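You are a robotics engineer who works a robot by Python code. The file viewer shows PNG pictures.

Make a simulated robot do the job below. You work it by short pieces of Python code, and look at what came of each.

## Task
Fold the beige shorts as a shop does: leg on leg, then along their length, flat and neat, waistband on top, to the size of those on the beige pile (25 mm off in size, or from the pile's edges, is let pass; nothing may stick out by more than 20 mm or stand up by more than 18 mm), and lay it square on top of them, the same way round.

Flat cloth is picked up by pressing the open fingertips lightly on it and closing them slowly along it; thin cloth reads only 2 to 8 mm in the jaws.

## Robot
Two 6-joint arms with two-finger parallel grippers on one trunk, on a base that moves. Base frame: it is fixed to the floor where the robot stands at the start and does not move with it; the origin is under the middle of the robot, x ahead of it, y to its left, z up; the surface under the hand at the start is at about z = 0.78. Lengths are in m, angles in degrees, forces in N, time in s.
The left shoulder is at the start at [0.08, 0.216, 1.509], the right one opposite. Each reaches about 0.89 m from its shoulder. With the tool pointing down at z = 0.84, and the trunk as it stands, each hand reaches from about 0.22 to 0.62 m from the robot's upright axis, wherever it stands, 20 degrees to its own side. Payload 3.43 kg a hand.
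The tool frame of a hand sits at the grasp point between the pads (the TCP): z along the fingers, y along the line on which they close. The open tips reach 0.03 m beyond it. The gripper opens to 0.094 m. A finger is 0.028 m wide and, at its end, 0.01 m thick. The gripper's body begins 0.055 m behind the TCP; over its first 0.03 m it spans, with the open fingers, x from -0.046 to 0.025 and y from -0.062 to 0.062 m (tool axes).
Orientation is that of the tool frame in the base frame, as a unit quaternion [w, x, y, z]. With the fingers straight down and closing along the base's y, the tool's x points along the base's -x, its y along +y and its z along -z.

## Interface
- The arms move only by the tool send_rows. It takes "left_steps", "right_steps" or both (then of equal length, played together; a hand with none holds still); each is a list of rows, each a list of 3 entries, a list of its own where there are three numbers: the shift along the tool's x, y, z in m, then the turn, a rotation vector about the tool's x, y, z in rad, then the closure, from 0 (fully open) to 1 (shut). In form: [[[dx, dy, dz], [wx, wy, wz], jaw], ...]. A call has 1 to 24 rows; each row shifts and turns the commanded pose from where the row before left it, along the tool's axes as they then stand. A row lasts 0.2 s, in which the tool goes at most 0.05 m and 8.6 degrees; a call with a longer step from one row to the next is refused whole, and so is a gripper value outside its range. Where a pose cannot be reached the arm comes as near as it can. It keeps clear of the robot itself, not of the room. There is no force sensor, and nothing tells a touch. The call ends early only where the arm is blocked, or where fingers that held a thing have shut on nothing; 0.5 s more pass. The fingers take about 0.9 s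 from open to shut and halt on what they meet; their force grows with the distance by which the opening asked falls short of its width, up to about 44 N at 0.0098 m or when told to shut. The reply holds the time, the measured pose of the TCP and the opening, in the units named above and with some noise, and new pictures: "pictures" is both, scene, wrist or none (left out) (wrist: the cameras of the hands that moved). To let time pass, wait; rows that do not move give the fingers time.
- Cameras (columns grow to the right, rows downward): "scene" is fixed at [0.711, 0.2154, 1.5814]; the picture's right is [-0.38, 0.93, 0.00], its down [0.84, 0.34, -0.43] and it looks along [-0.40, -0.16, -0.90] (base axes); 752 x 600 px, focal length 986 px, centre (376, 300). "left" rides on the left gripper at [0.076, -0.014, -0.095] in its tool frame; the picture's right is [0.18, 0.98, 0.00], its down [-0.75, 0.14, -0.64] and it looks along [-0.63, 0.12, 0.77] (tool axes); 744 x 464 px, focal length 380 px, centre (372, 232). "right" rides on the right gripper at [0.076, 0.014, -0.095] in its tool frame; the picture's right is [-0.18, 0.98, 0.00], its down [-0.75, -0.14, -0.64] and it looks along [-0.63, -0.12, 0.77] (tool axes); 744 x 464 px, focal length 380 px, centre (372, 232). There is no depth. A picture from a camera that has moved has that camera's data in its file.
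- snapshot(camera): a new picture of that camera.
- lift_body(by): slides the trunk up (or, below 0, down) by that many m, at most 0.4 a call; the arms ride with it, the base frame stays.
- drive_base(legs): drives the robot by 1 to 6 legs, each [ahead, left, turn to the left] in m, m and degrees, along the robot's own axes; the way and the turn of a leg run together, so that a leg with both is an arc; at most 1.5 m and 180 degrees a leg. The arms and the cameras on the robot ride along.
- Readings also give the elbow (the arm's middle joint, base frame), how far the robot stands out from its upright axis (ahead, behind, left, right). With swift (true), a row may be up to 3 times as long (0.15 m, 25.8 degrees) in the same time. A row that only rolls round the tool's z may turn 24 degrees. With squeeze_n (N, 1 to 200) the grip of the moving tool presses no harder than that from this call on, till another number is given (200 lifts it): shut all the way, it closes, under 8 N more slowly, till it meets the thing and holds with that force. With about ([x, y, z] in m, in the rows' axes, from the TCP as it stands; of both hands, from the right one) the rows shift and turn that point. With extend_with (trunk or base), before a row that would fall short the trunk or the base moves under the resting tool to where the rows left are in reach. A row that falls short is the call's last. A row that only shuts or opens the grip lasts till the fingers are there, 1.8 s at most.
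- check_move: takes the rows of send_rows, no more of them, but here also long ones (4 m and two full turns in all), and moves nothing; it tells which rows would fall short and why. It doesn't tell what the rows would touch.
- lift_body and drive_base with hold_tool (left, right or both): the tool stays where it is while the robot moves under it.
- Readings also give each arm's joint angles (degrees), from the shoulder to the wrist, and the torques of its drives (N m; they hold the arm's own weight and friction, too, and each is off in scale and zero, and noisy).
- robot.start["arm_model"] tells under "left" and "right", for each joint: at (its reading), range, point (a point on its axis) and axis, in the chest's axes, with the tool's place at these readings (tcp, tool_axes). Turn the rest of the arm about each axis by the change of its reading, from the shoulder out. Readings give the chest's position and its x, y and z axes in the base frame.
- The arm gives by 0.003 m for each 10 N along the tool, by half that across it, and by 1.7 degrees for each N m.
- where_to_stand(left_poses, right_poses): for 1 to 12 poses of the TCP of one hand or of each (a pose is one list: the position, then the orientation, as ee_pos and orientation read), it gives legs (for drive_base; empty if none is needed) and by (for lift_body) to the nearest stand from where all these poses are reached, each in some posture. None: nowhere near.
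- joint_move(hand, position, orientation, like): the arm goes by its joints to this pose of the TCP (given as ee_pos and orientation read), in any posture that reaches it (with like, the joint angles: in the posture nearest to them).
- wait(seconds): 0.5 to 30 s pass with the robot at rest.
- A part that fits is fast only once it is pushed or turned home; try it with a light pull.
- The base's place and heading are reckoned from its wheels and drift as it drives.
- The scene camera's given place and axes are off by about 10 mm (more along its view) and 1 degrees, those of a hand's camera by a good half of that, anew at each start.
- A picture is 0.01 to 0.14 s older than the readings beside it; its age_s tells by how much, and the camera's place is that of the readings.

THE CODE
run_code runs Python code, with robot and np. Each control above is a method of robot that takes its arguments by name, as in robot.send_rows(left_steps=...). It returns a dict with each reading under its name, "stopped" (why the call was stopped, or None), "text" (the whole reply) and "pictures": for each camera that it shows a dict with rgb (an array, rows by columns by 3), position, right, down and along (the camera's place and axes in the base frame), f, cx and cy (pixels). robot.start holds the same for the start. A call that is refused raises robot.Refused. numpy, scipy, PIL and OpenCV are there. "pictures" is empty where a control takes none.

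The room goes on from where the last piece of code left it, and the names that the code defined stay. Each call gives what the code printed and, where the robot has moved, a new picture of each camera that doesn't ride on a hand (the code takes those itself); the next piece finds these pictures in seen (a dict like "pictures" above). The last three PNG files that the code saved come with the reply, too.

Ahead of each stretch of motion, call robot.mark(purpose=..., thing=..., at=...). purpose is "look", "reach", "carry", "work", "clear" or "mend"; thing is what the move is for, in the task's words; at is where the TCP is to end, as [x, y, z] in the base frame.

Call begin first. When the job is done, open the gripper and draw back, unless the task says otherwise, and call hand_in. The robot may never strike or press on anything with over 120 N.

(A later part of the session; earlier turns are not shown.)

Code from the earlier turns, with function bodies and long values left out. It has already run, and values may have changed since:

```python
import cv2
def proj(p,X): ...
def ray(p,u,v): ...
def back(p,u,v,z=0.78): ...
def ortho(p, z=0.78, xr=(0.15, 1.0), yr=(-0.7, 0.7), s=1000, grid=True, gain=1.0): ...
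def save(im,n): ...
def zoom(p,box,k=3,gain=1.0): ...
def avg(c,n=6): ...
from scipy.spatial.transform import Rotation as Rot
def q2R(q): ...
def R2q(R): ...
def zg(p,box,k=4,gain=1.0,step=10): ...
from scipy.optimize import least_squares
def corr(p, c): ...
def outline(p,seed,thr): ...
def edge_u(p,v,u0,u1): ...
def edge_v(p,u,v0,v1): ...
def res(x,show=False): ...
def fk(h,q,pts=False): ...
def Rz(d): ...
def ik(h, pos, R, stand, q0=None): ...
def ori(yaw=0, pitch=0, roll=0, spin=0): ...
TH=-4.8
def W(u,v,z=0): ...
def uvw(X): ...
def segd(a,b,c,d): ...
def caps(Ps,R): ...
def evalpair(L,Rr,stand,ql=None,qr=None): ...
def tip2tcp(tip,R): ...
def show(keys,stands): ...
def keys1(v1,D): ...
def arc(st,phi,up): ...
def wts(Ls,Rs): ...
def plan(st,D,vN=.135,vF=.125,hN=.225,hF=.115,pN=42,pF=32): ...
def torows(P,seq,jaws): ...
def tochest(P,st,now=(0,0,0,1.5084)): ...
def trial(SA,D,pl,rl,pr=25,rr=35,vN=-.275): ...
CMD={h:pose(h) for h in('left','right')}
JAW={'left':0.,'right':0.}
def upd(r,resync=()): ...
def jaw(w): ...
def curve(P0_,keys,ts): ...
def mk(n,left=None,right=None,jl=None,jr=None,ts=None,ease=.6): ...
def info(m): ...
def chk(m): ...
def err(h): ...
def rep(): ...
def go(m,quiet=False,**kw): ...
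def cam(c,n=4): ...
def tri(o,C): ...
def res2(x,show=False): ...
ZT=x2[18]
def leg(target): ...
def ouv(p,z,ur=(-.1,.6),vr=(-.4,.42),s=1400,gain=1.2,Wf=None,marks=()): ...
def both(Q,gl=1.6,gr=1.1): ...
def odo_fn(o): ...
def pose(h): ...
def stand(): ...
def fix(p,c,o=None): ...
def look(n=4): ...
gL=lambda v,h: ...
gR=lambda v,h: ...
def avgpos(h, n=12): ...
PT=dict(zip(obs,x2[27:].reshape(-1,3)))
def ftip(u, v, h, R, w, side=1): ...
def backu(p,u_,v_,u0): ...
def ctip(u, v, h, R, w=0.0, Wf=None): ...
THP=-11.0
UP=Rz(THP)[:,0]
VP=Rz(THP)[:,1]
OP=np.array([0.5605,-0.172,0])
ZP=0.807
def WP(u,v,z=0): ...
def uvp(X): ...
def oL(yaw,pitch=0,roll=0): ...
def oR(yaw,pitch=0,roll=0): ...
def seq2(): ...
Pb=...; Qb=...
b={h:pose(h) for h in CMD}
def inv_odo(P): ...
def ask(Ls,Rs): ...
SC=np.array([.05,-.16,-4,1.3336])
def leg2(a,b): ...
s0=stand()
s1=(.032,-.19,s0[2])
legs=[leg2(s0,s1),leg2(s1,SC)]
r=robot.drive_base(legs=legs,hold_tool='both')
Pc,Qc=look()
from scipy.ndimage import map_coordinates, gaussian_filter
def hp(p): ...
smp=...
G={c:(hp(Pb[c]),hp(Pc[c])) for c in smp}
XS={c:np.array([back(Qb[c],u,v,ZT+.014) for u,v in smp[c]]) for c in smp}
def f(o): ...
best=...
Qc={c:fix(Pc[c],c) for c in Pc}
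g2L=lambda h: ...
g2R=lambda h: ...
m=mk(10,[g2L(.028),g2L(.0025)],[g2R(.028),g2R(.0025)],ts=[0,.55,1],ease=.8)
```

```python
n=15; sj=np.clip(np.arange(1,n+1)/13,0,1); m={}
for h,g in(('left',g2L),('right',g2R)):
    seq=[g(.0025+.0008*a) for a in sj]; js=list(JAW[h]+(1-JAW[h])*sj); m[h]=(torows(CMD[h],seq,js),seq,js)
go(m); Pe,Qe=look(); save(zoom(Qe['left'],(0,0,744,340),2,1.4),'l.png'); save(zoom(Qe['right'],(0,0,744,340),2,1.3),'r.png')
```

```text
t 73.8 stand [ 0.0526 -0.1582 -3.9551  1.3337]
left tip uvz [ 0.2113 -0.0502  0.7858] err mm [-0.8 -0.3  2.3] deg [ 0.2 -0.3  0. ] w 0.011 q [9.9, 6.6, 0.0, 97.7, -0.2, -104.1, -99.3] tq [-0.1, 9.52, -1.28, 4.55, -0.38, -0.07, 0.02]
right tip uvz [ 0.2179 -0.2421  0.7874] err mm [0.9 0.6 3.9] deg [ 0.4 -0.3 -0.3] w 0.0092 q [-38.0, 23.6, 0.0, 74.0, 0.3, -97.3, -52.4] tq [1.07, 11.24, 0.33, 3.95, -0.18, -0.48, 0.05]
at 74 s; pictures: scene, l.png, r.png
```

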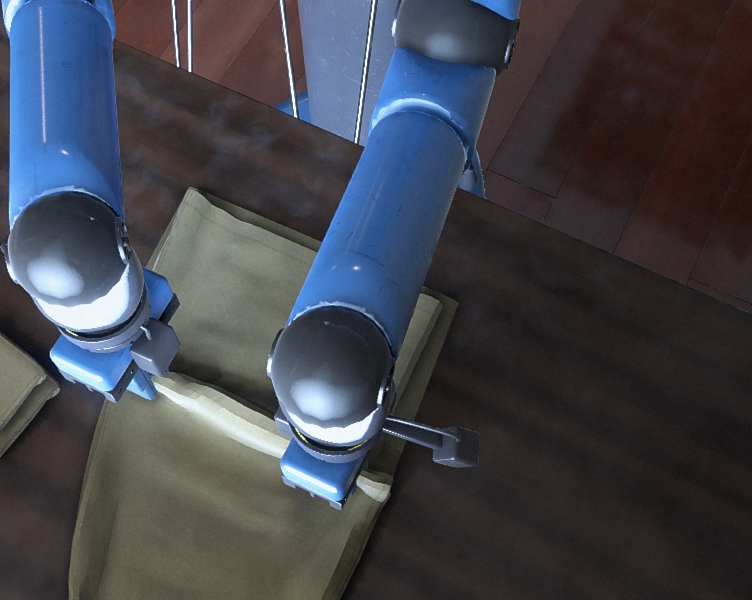

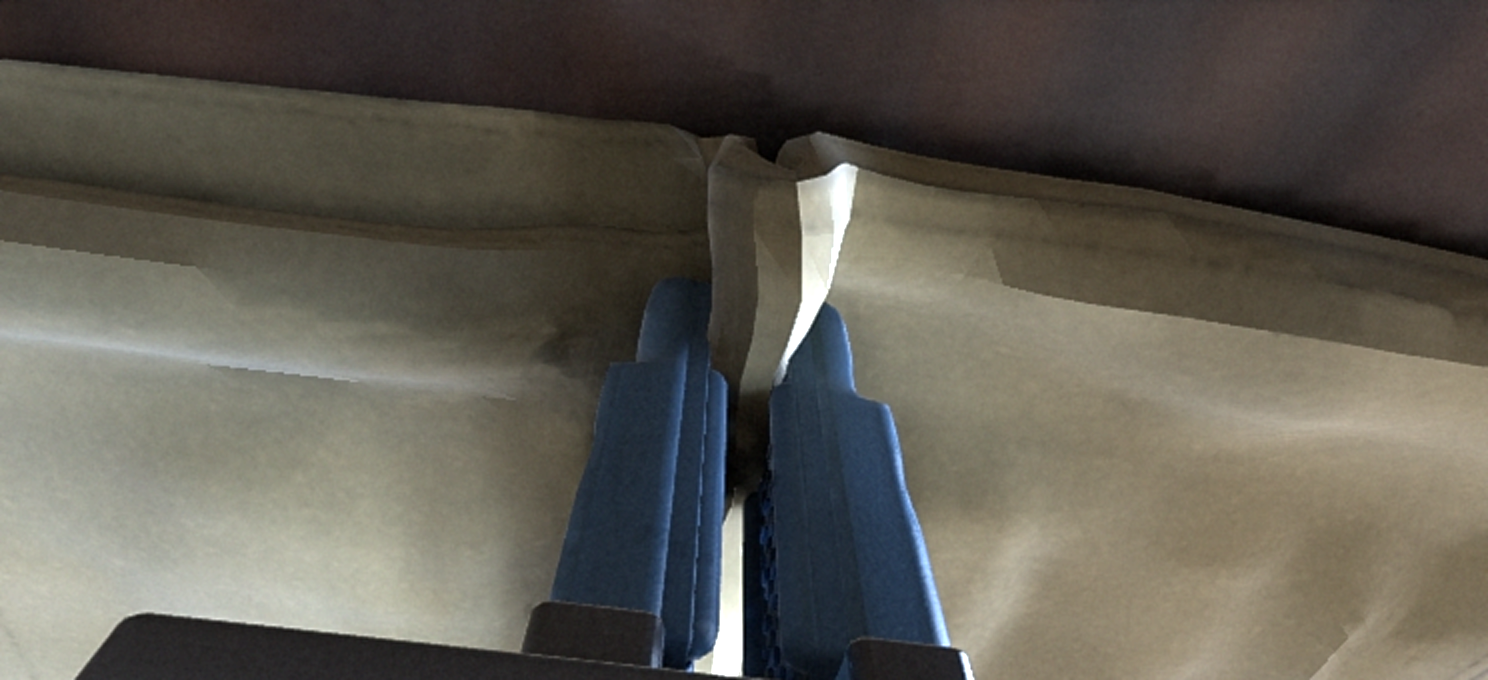

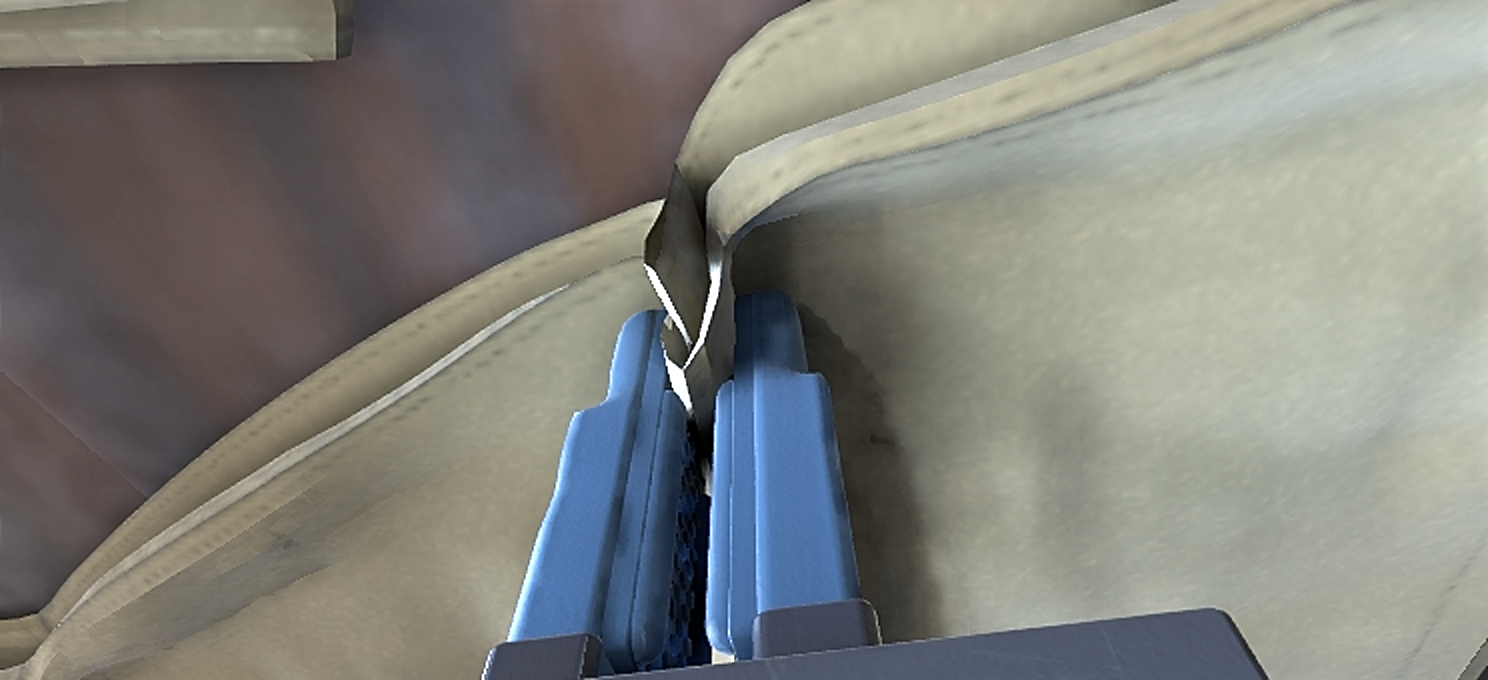

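```python
def pair(Wf,th,u,v,z,pitch,du=.005,dv=-.193):
    return tip2tcp(Wf(u,v,z),oL(th+1.5,pitch)),tip2tcp(Wf(u+du,v+dv,z),oR(th+1.5,pitch))
K=[pair(W,TH,.214,-.05,ZT+.05,2),pair(W,TH,.228,-.05,ZT+.14,17),pair(W,TH,.285,-.06,ZT+.28,36)]
show(K,[stand()]*3)
robot.mark(purpose='work',thing='beige shorts: fold along their length by lifting the fold line',at=[float(v) for v in K[-1][1][0]])
m=mk(20,[k[0] for k in K],[k[1] for k in K],ts=[0,.2,.52,1])
if chk(m):
    go(m); Pf,Qf=look(); save(both(Qf,1.3,1.3),'hands.png')
```

```text
eL 0.000 eR 0.000 gap 0.083 [  10.    7.  105.    0. -110.  -99.] [ -39.   23.   83.   -1. -104.  -52.] elb [0.23 0.06 0.98] [ 0.26 -0.28  1.01]
eL 0.000 eR 0.000 gap 0.083 [  11.    5.  123.    3. -112.  -99.] [ -42.   21.  100.  -12. -108.  -54.] elb [0.22 0.06 0.98] [ 0.25 -0.28  1.01]
eL 0.000 eR 0.000 gap 0.083 [  10.   16.  134.    6. -114.  -95.] [ -42.   28.  111.  -24. -109.  -63.] elb [0.28 0.07 1.  ] [ 0.28 -0.25  1.03]
left 20 max step 0.0185 3.6
right 20 max step 0.0185 3.6
every row is in reach
t 78.5 stand [ 0.0526 -0.1582 -3.9551  1.3336]
left tip uvz [ 0.2851 -0.0594  1.0609] err mm [0.2 0.4 0.8] deg [0.1 0.2 0.3] w 0.0077 q [9.8, 16.4, 0.0, 133.3, 5.7, -114.1, -95.0] tq [-0.18, 13.64, -1.27, 5.01, -0.37, 1.02, -0.06]
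right tip uvz [ 0.2895 -0.2527  1.06  ] err mm [-0.5  0.3 -0.2] deg [ 0.1 -0.1  0. ] w 0.0083 q [-42.1, 28.4, 0.0, 111.1, -24.3, -109.1, -62.9] tq [1.07, 16.57, 0.05, 5.8, -0.36, 0.72, 0.13]
at 79 s; pictures: scene, hands.png
```

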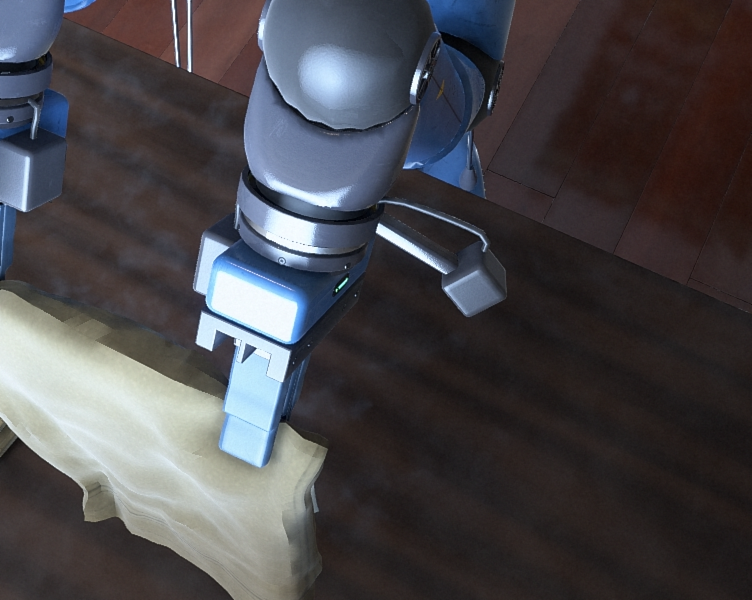

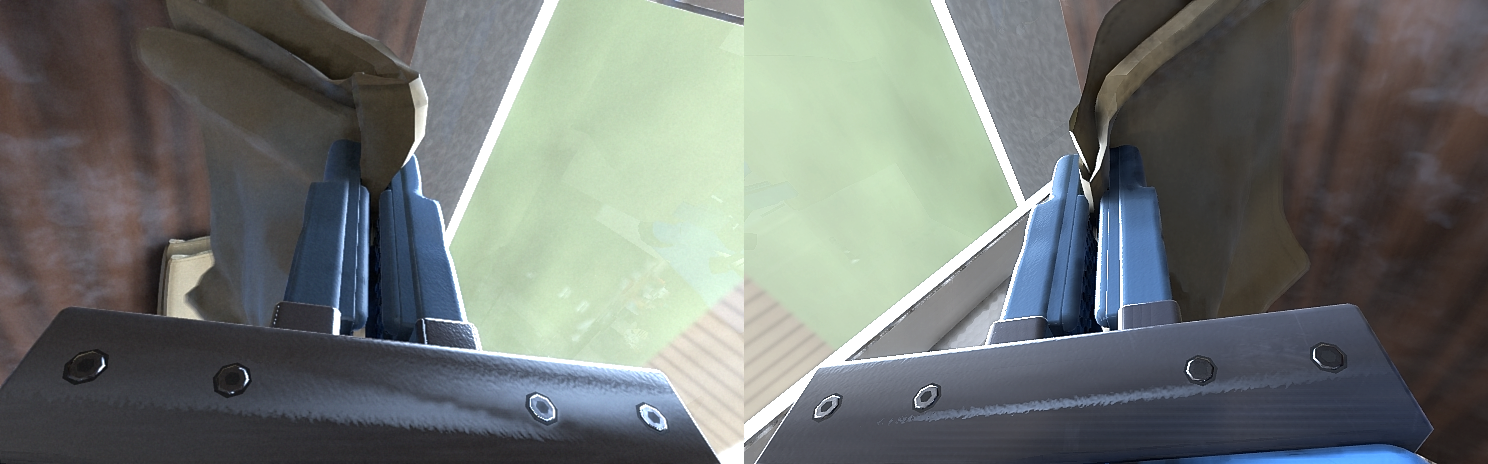

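```python
Pf,Qf=look(6); rep()
save(zg(Pf['scene'],(0,260,360,600),3,1.3,step=20),'z1.png')
save(zg(Pf['left'],(100,0,460,340),3,2.0,step=20),'z2.png')
save(zg(Pf['right'],(290,0,620,340),3,2.0,step=20),'z3.png')
for n in('pNL','bNL'): print(n,proj(Qf['left'],PT[n])[0])
for h in('left','right'): print(h,uvw(Qf[h]['position']))
```

```text
t 78.5 stand [ 0.0526 -0.1582 -3.9551  1.3336]
left tip uvz [ 0.2851 -0.0594  1.0609] err mm [0.2 0.4 0.8] deg [0.1 0.2 0.3] w 0.0077 q [9.8, 16.4, 0.0, 133.3, 5.7, -114.1, -95.0] tq [-0.18, 13.64, -1.27, 5.01, -0.37, 1.02, -0.06]
right tip uvz [ 0.2895 -0.2527  1.06  ] err mm [-0.5  0.3 -0.2] deg [ 0.1 -0.1  0. ] w 0.0083 q [-42.1, 28.4, 0.0, 111.1, -24.3, -109.1, -62.9] tq [1.07, 16.57, 0.05, 5.8, -0.36, 0.72, 0.13]
pNL [168.6834 257.8008]
bNL [166.3699 242.1247]
left [0.2028 0.0115 1.1511]
right [ 0.2035 -0.3313  1.1493]
at 82 s; pictures: z1.png, z2.png, z3.png
```

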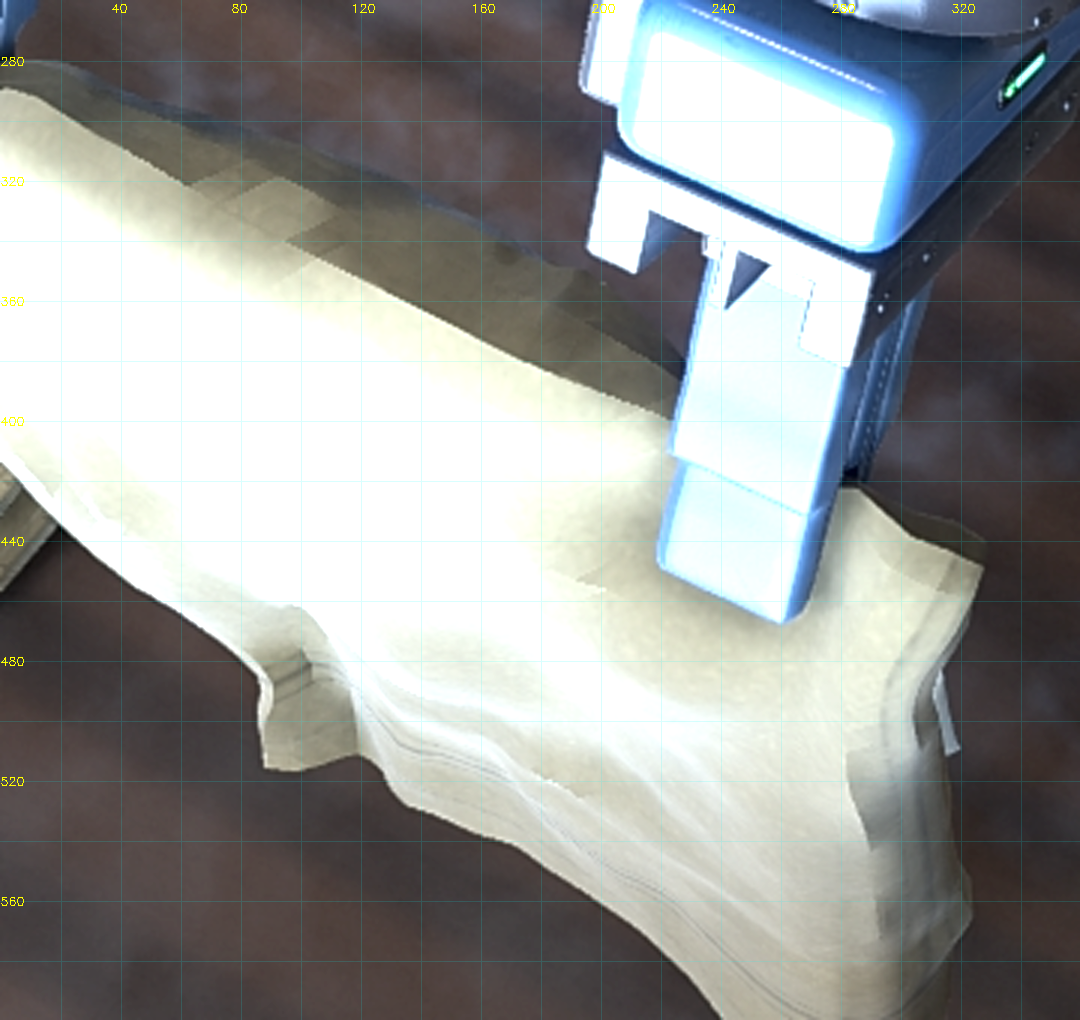

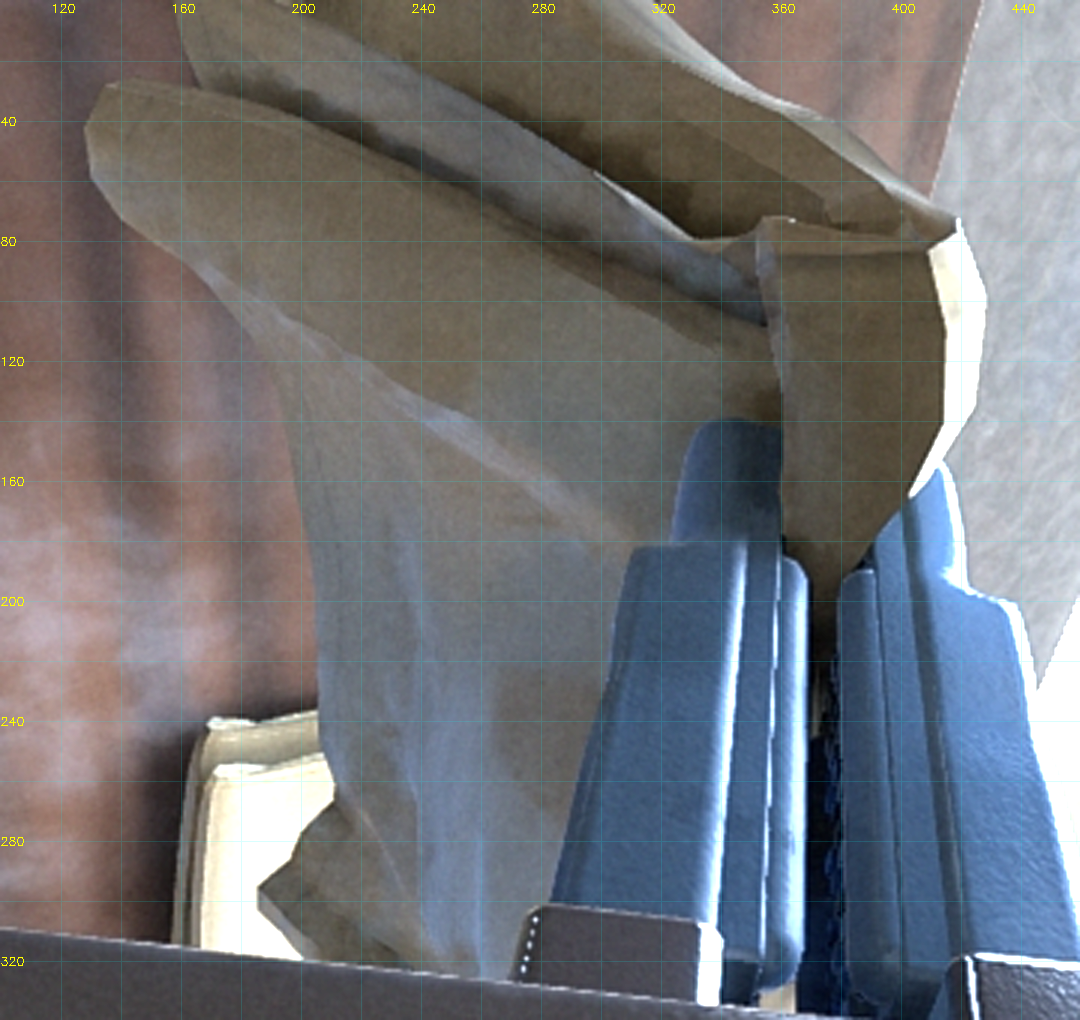

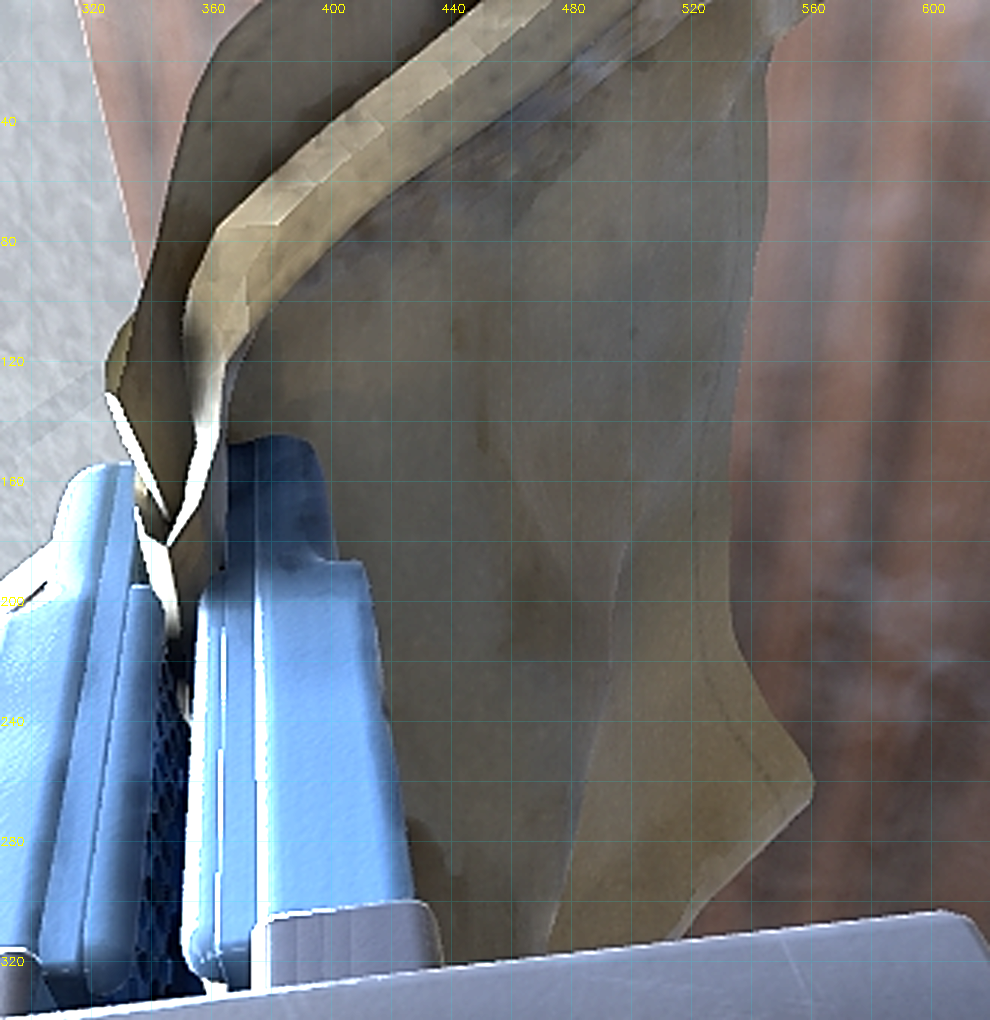

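```python
for uv in[(88,516),(135,527),(200,562),(238,598)]:
    print(uv,[uvw(back(Qf['scene'],*uv,z)) for z in(.835,.85)])
print('hem',[uvw(back(Qf['left'],*uv,.895)) for uv in[(130,45),(195,150),(207,250)]],[uvw(back(Qf['right'],*uv,.895)) for uv in[(545,20),(533,180),(560,262)]])
p,R=pose('left'); print([proj(Qf['scene'],p+R@np.array([x,.014,.03]))[0].round(0) for x in(-.014,.014)])
for n,uv in(('pNL',(172,255)),('bNL',(170,239.5))): print(n,uvp(back(Qf['left'],*uv,PT[n][2])),uvp(PT[n]))
```

```text
(88, 516) [array([ 0.3408, -0.2001,  0.835 ]), array([ 0.3418, -0.1945,  0.85  ])]
(135, 527) [array([ 0.3313, -0.1632,  0.835 ]), array([ 0.3325, -0.1583,  0.85  ])]
(200, 562) [array([ 0.3309, -0.105 ,  0.835 ]), array([ 0.3321, -0.1013,  0.85  ])]
(238, 598) [array([ 0.3403, -0.066 ,  0.835 ]), array([ 0.3414, -0.063 ,  0.85  ])]
hem [array([ 0.2404, -0.0657,  0.895 ]), array([ 0.2693, -0.1345,  0.895 ]), array([ 0.2718, -0.2316,  0.895 ])] [array([ 0.2751, -0.2631,  0.895 ]), array([ 0.27  , -0.1525,  0.895 ]), array([ 0.2395, -0.0764,  0.895 ])]
[array([210., 452.]), array([255., 473.])]
pNL [0.0025 0.003  0.8068] [-0.0008 -0.0002  0.8068]
bNL [0.0043 0.0132 0.7923] [0.0006 0.0103 0.7923]
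at 82 s; pictures: none, as the robot has not moved
```

```python
def pp(u,h,pitch,v=-.035): 
    return tip2tcp(WP(u+.003,v,ZP+h),oL(THP+.6,pitch)),tip2tcp(WP(u+.003+.002,v-.1935,ZP+h),oR(THP+.6,pitch))
K=[pp(.16,.258,39,v=.06),pp(.228,.243,42,v=-.03),pp(.236,.195,45)]
show(K,[stand()]*3)
robot.mark(purpose='carry',thing='folded beige shorts onto the beige pile',at=[float(v) for v in pp(.032,.02,68)[1][0]])
m=mk(23,[k[0] for k in K],[k[1] for k in K],ts=[0,.45,.78,1],ease=.5)
if chk(m):
    go(m); Pg,Qg=look(); save(both(Qg,1.5,1.5),'hands.png')
```

```text
eL 0.000 eR 0.000 gap 0.084 [-17.  32. 104.  -7. -97. -83.] [ -13.   28.  111.  -12. -101.  -77.] elb [ 0.36 -0.03  1.05] [ 0.32 -0.35  1.03]
eL 0.000 eR 0.000 gap 0.084 [-25.  41.  83. -13. -83. -74.] [ -1.  30. 102.  -5. -90. -85.] elb [ 0.38 -0.08  1.08] [ 0.33 -0.39  1.04]
eL 0.000 eR 0.000 gap 0.084 [-26.  37.  78. -14. -72. -72.] [  0.  25.  98.  -5. -79. -85.] elb [ 0.36 -0.07  1.07] [ 0.31 -0.39  1.02]
left 23 max step 0.0265 0.9
right 23 max step 0.0251 0.9
every row is in reach
t 87.6 stand [ 0.0526 -0.1582 -3.9551  1.3336]
left tip uvz [ 0.4901 -0.3721  1.0026] err mm [0.6 0.6 0.7] deg [ 0.1  0.3 -0.1] w 0.0076 q [-25.5, 37.4, 0.0, 77.8, -13.9, -72.6, -72.0] tq [0.29, 21.07, -1.5, 7.58, -0.83, 1.0, -0.06]
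right tip uvz [ 0.4707 -0.5647  1.0027] err mm [0.  0.6 0.8] deg [0.2 0.1 0. ] w 0.0083 q [-0.1, 25.8, 0.0, 98.0, -4.6, -79.1, -84.5] tq [0.99, 17.87, -0.03, 7.06, -0.17, 0.99, 0.07]
at 88 s; pictures: scene, hands.png
```

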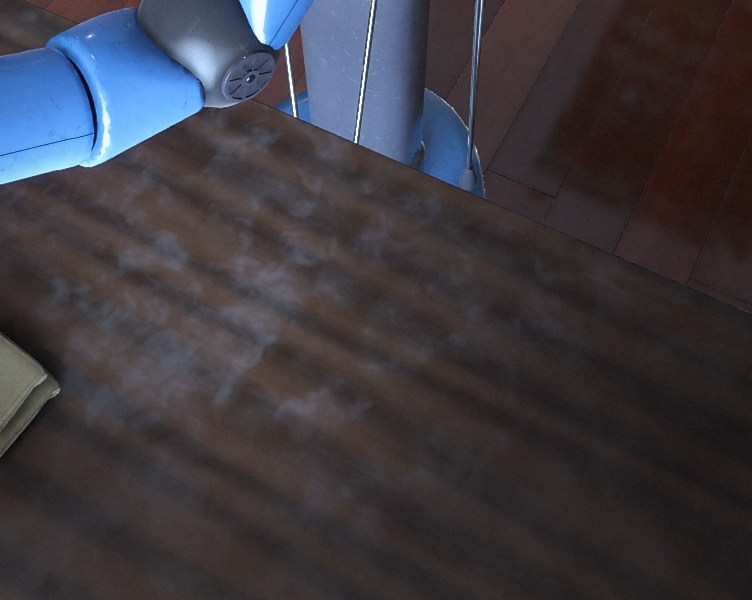

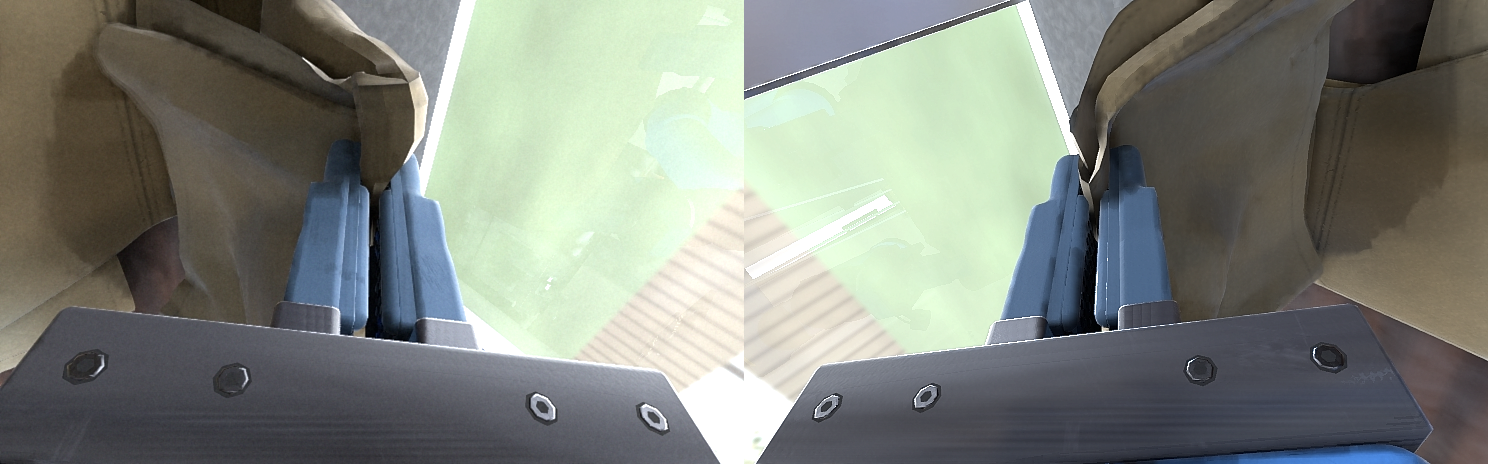

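```python
for c,uv in(('left',(100,42)),('right',(578,272))): print(c,uvp(back(Qg[c],*uv,.829)))
K=[pp(.230,.173,47),pp(.19,.160,49),pp(.145,.126,53)]
m=mk(14,[k[0] for k in K],[k[1] for k in K],ts=[0,.22,.57,1],ease=.4)
if chk(m):
    go(m); Ph,Qh=look(); save(zoom(Qh['left'],(0,0,480,340),2.5,1.8),'l.png'); save(zoom(Qh['right'],(264,0,744,340),2.5,1.8),'r.png')
```

```text
left [ 0.2074 -0.0384  0.829 ]
right [ 0.2049 -0.0434  0.829 ]
left 14 max step 0.0122 0.7
right 14 max step 0.0122 0.7
every row is in reach
t 91.8 stand [ 0.0526 -0.1582 -3.9551  1.3336]
left tip uvz [ 0.3991 -0.3618  0.9343] err mm [0.  1.1 1.3] deg [ 0.2  0.  -0.2] w 0.0076 q [-30.1, 16.2, 0.0, 95.0, -21.1, -62.4, -65.3] tq [0.04, 15.63, -0.91, 8.26, -1.11, 1.12, 0.0]
right tip uvz [ 0.38   -0.5554  0.9341] err mm [-0.3  0.1  1.1] deg [-0.1  0.1  0.1] w 0.0081 q [-2.2, 3.8, 0.0, 111.4, -7.6, -62.8, -81.4] tq [0.89, 10.47, -0.03, 7.24, -0.31, 1.04, 0.11]
at 92 s; pictures: scene, l.png, r.png
```

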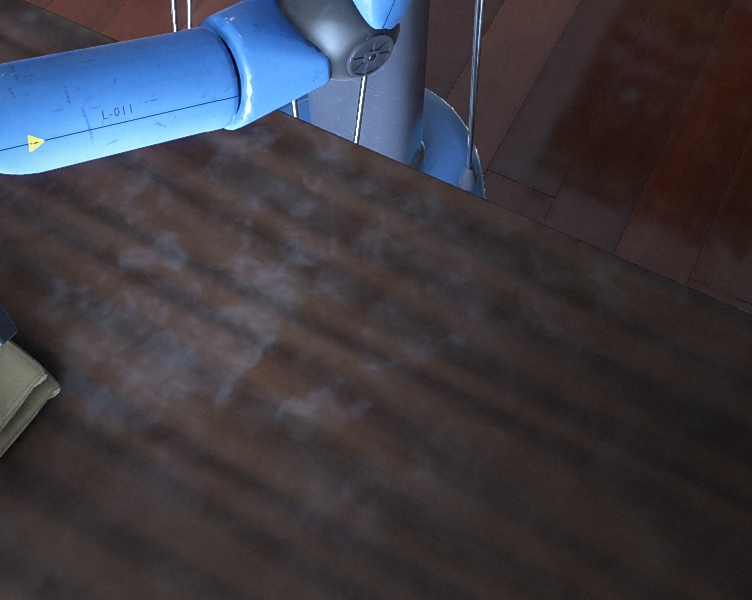

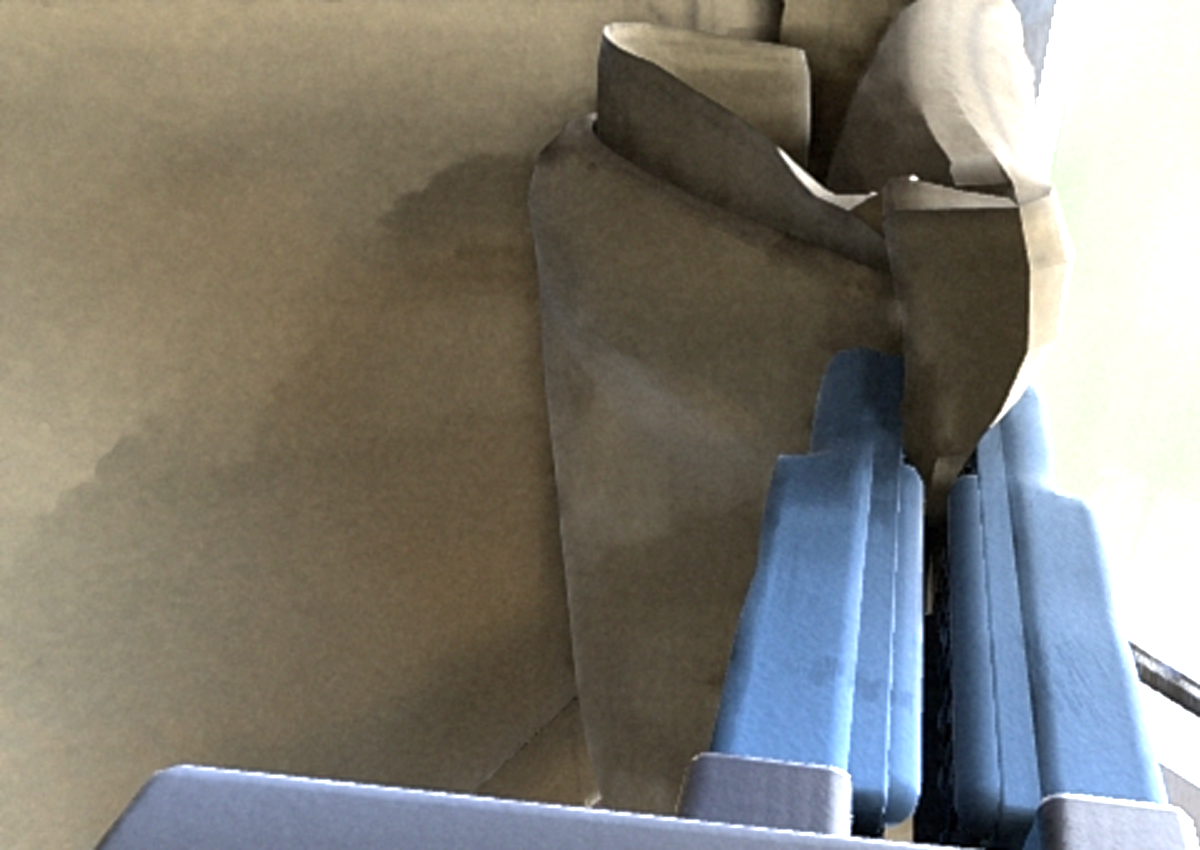

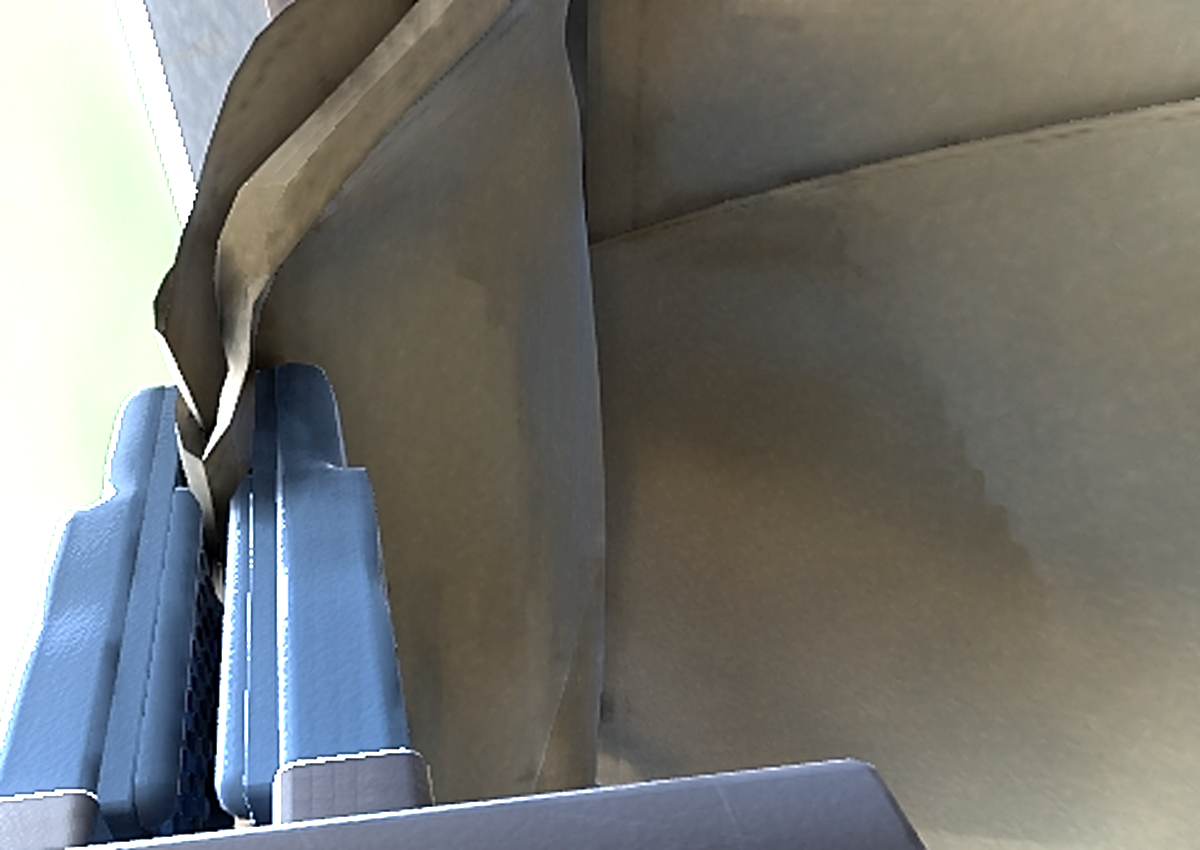

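```python
print('hem corner',uvp(back(Qh['left'],322,20,.812)),'pile seam',uvp(back(Qh['left'],278,5,.807)),uvp(back(Qh['left'],312,5,.807)))
K=[pp(.09,.074,60),pp(.045,.032,67)]
show(K+[pp(.032,.02,68)],[stand()]*3)
m=mk(12,[k[0] for k in K],[k[1] for k in K],ease=.5)
if chk(m):
    go(m); Pi,Qi=look(); save(zoom(Qi['left'],(0,0,744,340),2,1.5),'l.png'); save(zoom(Qi['right'],(0,0,744,340),2,1.5),'r.png')
    for h in CMD: p,R=pose(h); print(h,uvp(p+.03*R[:,2]))
```

```text
hem corner [ 0.2534 -0.0163  0.812 ] pile seam [ 0.22   -0.0086  0.807 ] [ 0.2484 -0.0088  0.807 ]
eL 0.000 eR 0.000 gap 0.084 [-35.   4.  97. -33. -49. -52.] [ -4. -10. 112. -14. -43. -75.] elb [0.2  0.01 0.98] [ 0.09 -0.38  0.97]
eL 0.000 eR 0.000 gap 0.084 [-39.  -4.  93. -52. -39. -31.] [ -7. -18. 107. -30. -25. -57.] elb [0.16 0.04 0.97] [ 0.04 -0.38  0.98]
eL 0.000 eR 0.000 gap 0.084 [-41.  -5.  92. -58. -38. -25.] [ -8. -20. 105. -38. -22. -48.] elb [0.15 0.05 0.97] [ 0.03 -0.38  0.98]
left 12 max step 0.0153 1.5
right 12 max step 0.0153 1.5
every row is in reach
t 95.1 stand [ 0.0526 -0.1582 -3.9551  1.3336]
left tip uvz [ 0.2998 -0.351   0.8398] err mm [0.1 1.1 0.8] deg [ 0.  -0.1 -0.2] w 0.0076 q [-38.8, -3.6, 0.0, 93.5, -51.6, -38.7, -31.6] tq [0.22, 9.34, -1.12, 7.77, -0.95, 0.53, -0.1]
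right tip uvz [ 0.2804 -0.5437  0.8398] err mm [-0.4  0.9  0.8] deg [ 0.  -0.   0.1] w 0.0079 q [-7.2, -18.3, 0.0, 106.6, -30.5, -25.0, -56.5] tq [0.37, 3.29, -0.08, 8.23, -0.37, 0.84, 0.12]
left [ 0.0479 -0.0339  0.8398]
right [ 0.0494 -0.2276  0.8398]
at 95 s; pictures: scene, l.png, r.png
```

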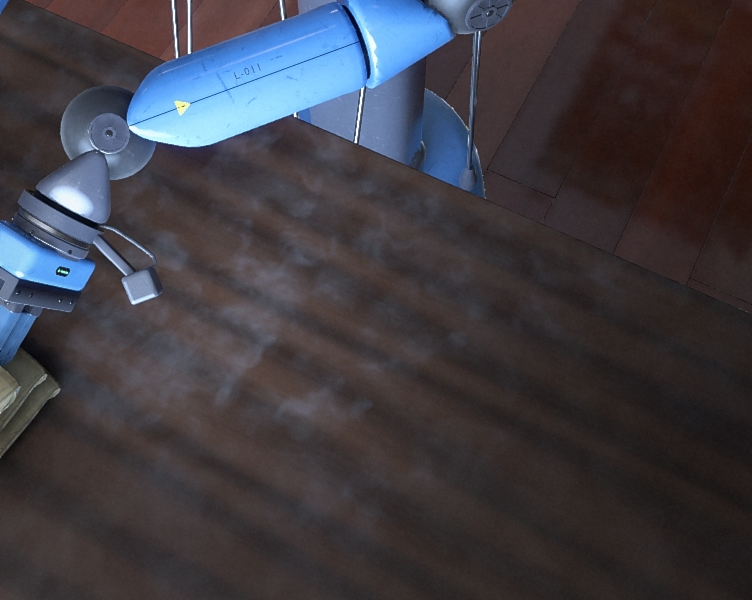

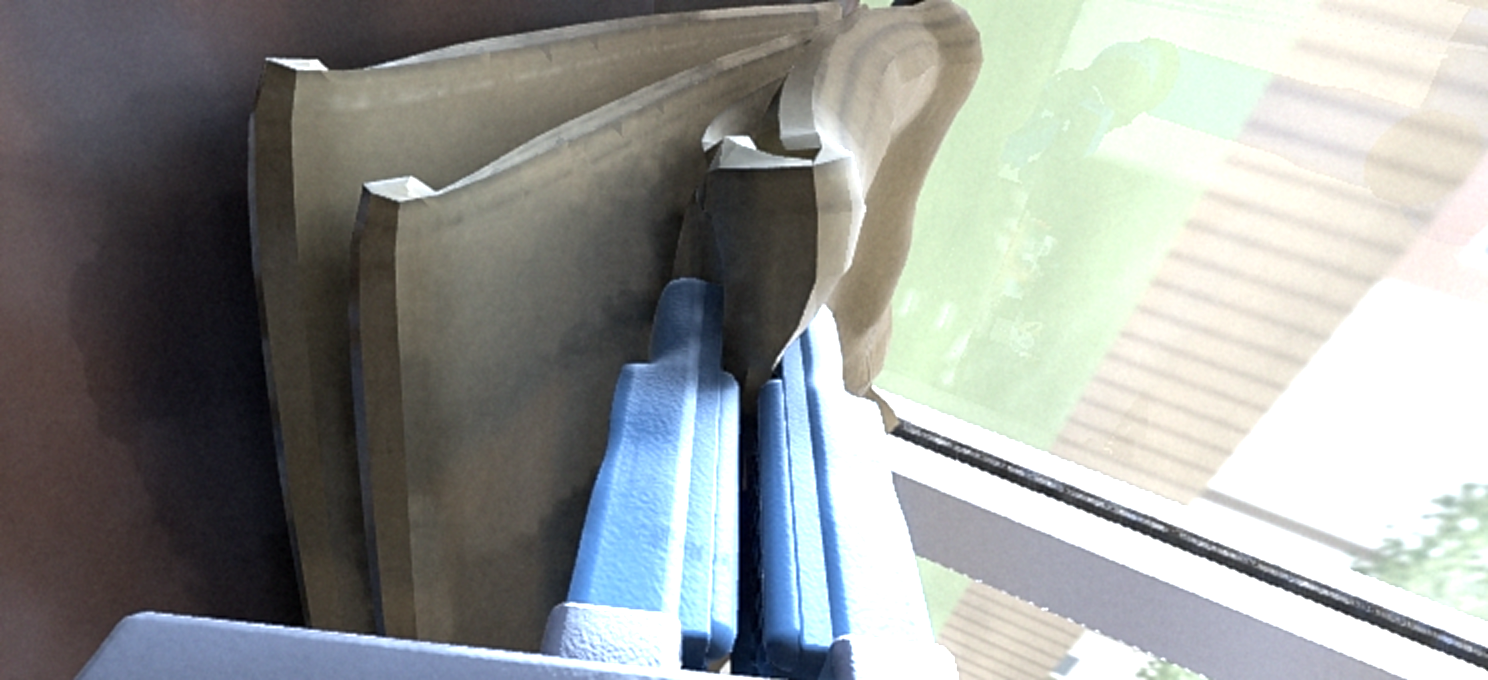

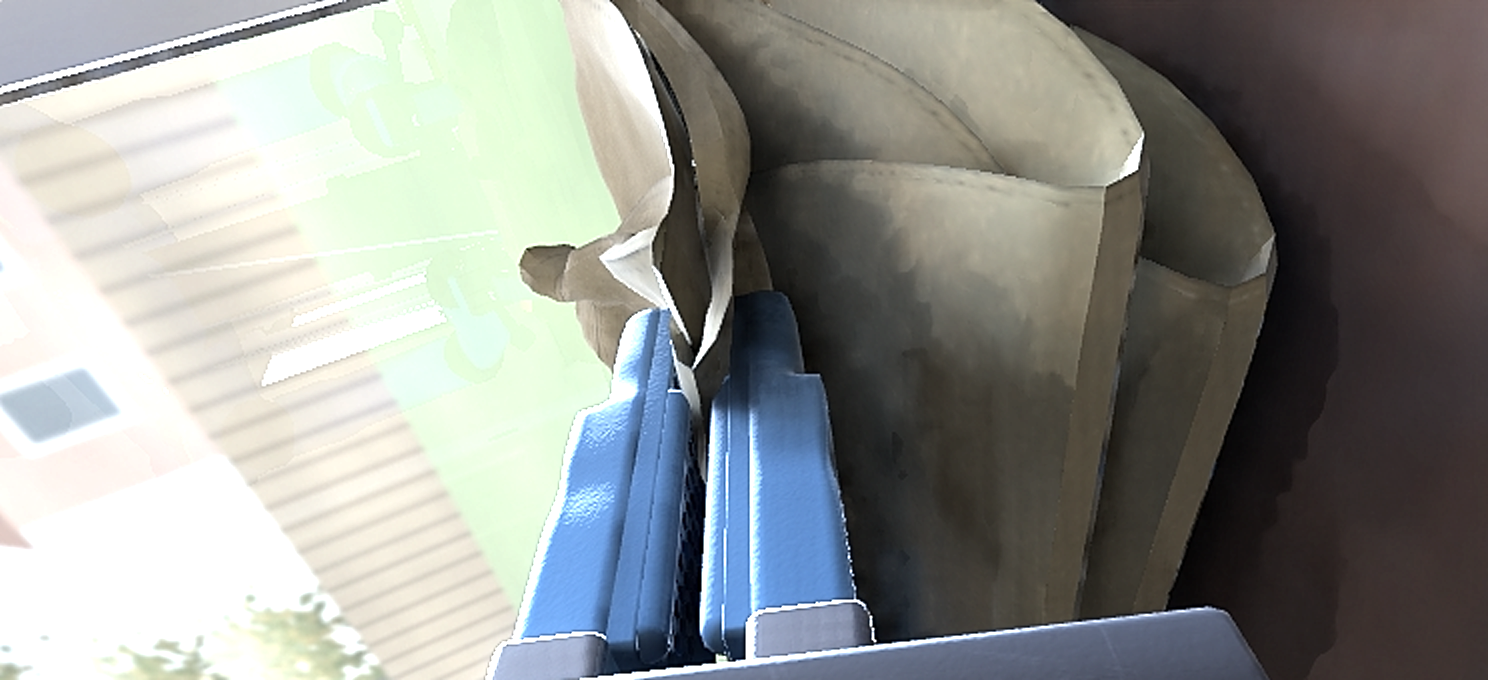

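```python
def backp(p,u_,v_,axis,val):
    d=ray(p,u_,v_); o=p['position']; a=(UP,VP,np.array([0,0,1.]))[axis]; t=(val-((o-OP)@a))/(d@a); X=uvp(o+t*d); X[2]-=ZP; return X
L,Rr=Qi['left'],Qi['right']; print(uvp(L['position']),uvp(Rr['position']))
for n,uv,z in[('top NL',(182,92),.801),('top NL up',(200,101),.807),('bot NL',(133,30),.786),('bot NL up',(148,35),.792),('top left edge',(300,50),.805),('top near',(207,315),.807)]: print(n,backp(L,*uv,2,z))
for n,uv,z in[('top NR',(570,82),.801),('top NR up',(552,93),.807),('top near',(537,300),.807),('hem edge',(520,2),.799)]: print(n,backp(Rr,*uv,2,z))
for u in(.24,.26,.28): print('band left end',backp(L,488,22,0,u),backp(L,470,2,0,u),'curl',backp(Rr,261,132,0,u),backp(L,440,197,0,u),'band flat',backp(Rr,292,165,0,u))
for v in(0.0,.008): print('fold left',backp(L,360,83,1,v),backp(L,408,81,1,v),backp(L,425,78,1,v))
for v in(-.262,-.27): print('fold right',backp(Rr,347,184,1,v),backp(Rr,327,125,1,v))
Qs=Qi['scene']; p,R=pose('left'); print('scene cam rail',[proj(Qs,p+R@np.array([.0245,y,-.0647]))[0].round(0) for y in(-.0395,-.0217,.0217,.0395)])
save(zg(Pi['scene'],(0,240,140,480),4,1.5),'z1.png')
```

```text
[-0.0681  0.0389  0.8755] [-0.0715 -0.3052  0.8714]
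top NL [ 0.0045 -0.0026 -0.006 ]
top NL up [ 0.0039 -0.0028  0.    ]
bot NL [ 0.0064  0.0077 -0.021 ]
bot NL up [ 0.0052  0.0082 -0.015 ]
top left edge [ 0.0538  0.0007 -0.002 ]
top near [-0.003  -0.0797  0.    ]
top NR [-0.006  -0.2668 -0.006 ]
top NR up [-0.0071 -0.2664  0.    ]
top near [-0.0118 -0.1981  0.    ]
hem edge [ 0.0147 -0.2806 -0.008 ]
band left end [0.24   0.0001 0.036 ] [0.24   0.0086 0.0199] curl [ 0.24   -0.1825  0.0561] [ 0.24   -0.1442  0.0461] band flat [ 0.24   -0.1451  0.0417]
band left end [ 0.26   -0.0024  0.0339] [0.26   0.0066 0.0167] curl [ 0.26   -0.1746  0.0555] [ 0.26   -0.1561  0.0446] band flat [ 0.26   -0.1348  0.0402]
band left end [ 0.28   -0.005   0.0318] [0.28   0.0046 0.0136] curl [ 0.28   -0.1667  0.055 ] [ 0.28   -0.168   0.0431] band flat [ 0.28   -0.1245  0.0388]
fold left [ 0.0439 -0.      0.0253] [ 0.0605 -0.      0.0358] [ 0.0697 -0.      0.0393]
fold left [0.0209 0.008  0.0342] [0.034  0.008  0.0425] [0.0413 0.008  0.0453]
fold right [-0.0042 -0.262   0.05  ] [ 0.0273 -0.262   0.0444]
fold right [-0.0167 -0.27    0.0526] [ 0.009  -0.27    0.0481]
scene cam rail [array([ 67., 304.]), array([ 56., 302.]), array([ 26., 296.]), array([ 13., 294.])]
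at 95 s; pictures: z1.png
```

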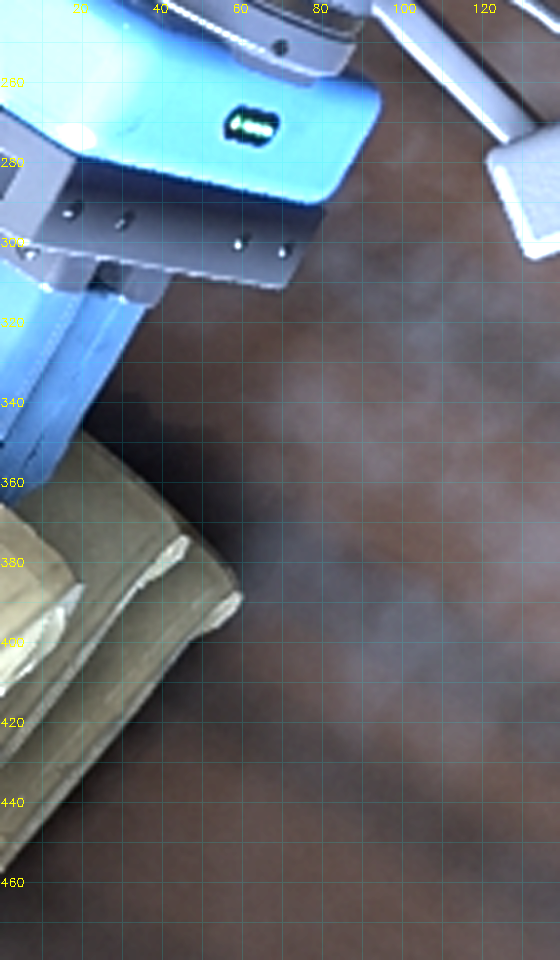

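```python
def pq(uL,uR,h,pitch,w=.008,v=-.036):
    # h: height of the tips' middle as it would be with the jaws at 8 mm; the lower finger keeps its place as they open
    out=[]
    for u,vv,o in((uL,v,oL),(uR,v-.1935,oR)):
        R=o(THP-.3,pitch); up=R[:,1]*np.sign(R[2,1]); p,_=tip2tcp(WP(u,vv,ZP+h),R); out.append((p+up*(w-.008)/2,R))
    return out
K=pq(.029,.027,.017,68); m=mk(5,[K[0]],[K[1]],ease=.8)
if chk(m):
    go(m)
    robot.mark(purpose='clear',thing='folded beige shorts: let go and draw back',at=[float(v) for v in pq(-.04,-.04,.03,66,.055)[1][0]])
    K=[pq(.029,.027,.017,68,.02),pq(.028,.026,.017,68,.05),pq(-.002,-.004,.018,68,.055),pq(-.035,-.037,.028,66,.055)]
    js=[1.,jaw(.016),jaw(.024),jaw(.033),jaw(.042),jaw(.05)]+[jaw(.055)]*8
    m=mk(14,[k[0] for k in K],[k[1] for k in K],jl=js,jr=js,ts=[0,.26,.52,.78,1],ease=0)
    if chk(m):
        go(m); Pj,Qj=look(); save(zoom(Qj['left'],(0,0,744,340),2,1.3),'l.png'); save(zoom(Qj['right'],(0,0,744,340),2,1.3),'r.png')
```

```text
left 5 max step 0.0068 0.4
right 5 max step 0.0077 0.4
every row is in reach
t 96.6 stand [ 0.0526 -0.1582 -3.9551  1.3336]
left tip uvz [ 0.2808 -0.3498  0.8244] err mm [0.  1.1 0.4] deg [-0.1 -0.2  0.2] w 0.0076 q [-40.7, -6.0, 0.0, 92.3, -58.1, -37.2, -24.2] tq [-0.15, 9.23, -1.15, 7.73, -0.95, 0.39, -0.11]
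right tip uvz [ 0.2579 -0.5423  0.8252] err mm [0.1 0.9 1.2] deg [-0.   0.   0.2] w 0.0079 q [-9.5, -21.3, 0.0, 105.4, -43.6, -22.8, -42.4] tq [0.85, 2.17, -0.09, 7.29, -0.22, 0.5, 0.1]
left 14 max step 0.012 0.9
right 14 max step 0.012 0.9
every row is in reach
t 100.5 stand [ 0.0526 -0.1582 -3.9551  1.3336]
left tip uvz [ 0.2259 -0.344   0.8578] err mm [-0.7  1.2  1.4] deg [0.  0.1 0.1] w 0.0549 q [-46.6, -13.2, 0.0, 106.5, -52.3, -47.1, -30.1] tq [-0.33, 7.01, -1.27, 7.3, -1.09, 0.6, -0.03]
right tip uvz [ 0.2036 -0.5376  0.8573] err mm [-0.2 -0.3  0.8] deg [-0.1  0.1  0.2] w 0.0547 q [-14.0, -30.0, 0.0, 118.0, -41.2, -30.2, -44.0] tq [0.88, 0.29, -0.1, 7.07, -0.43, 0.74, 0.11]
at 101 s; pictures: scene, l.png, r.png
```

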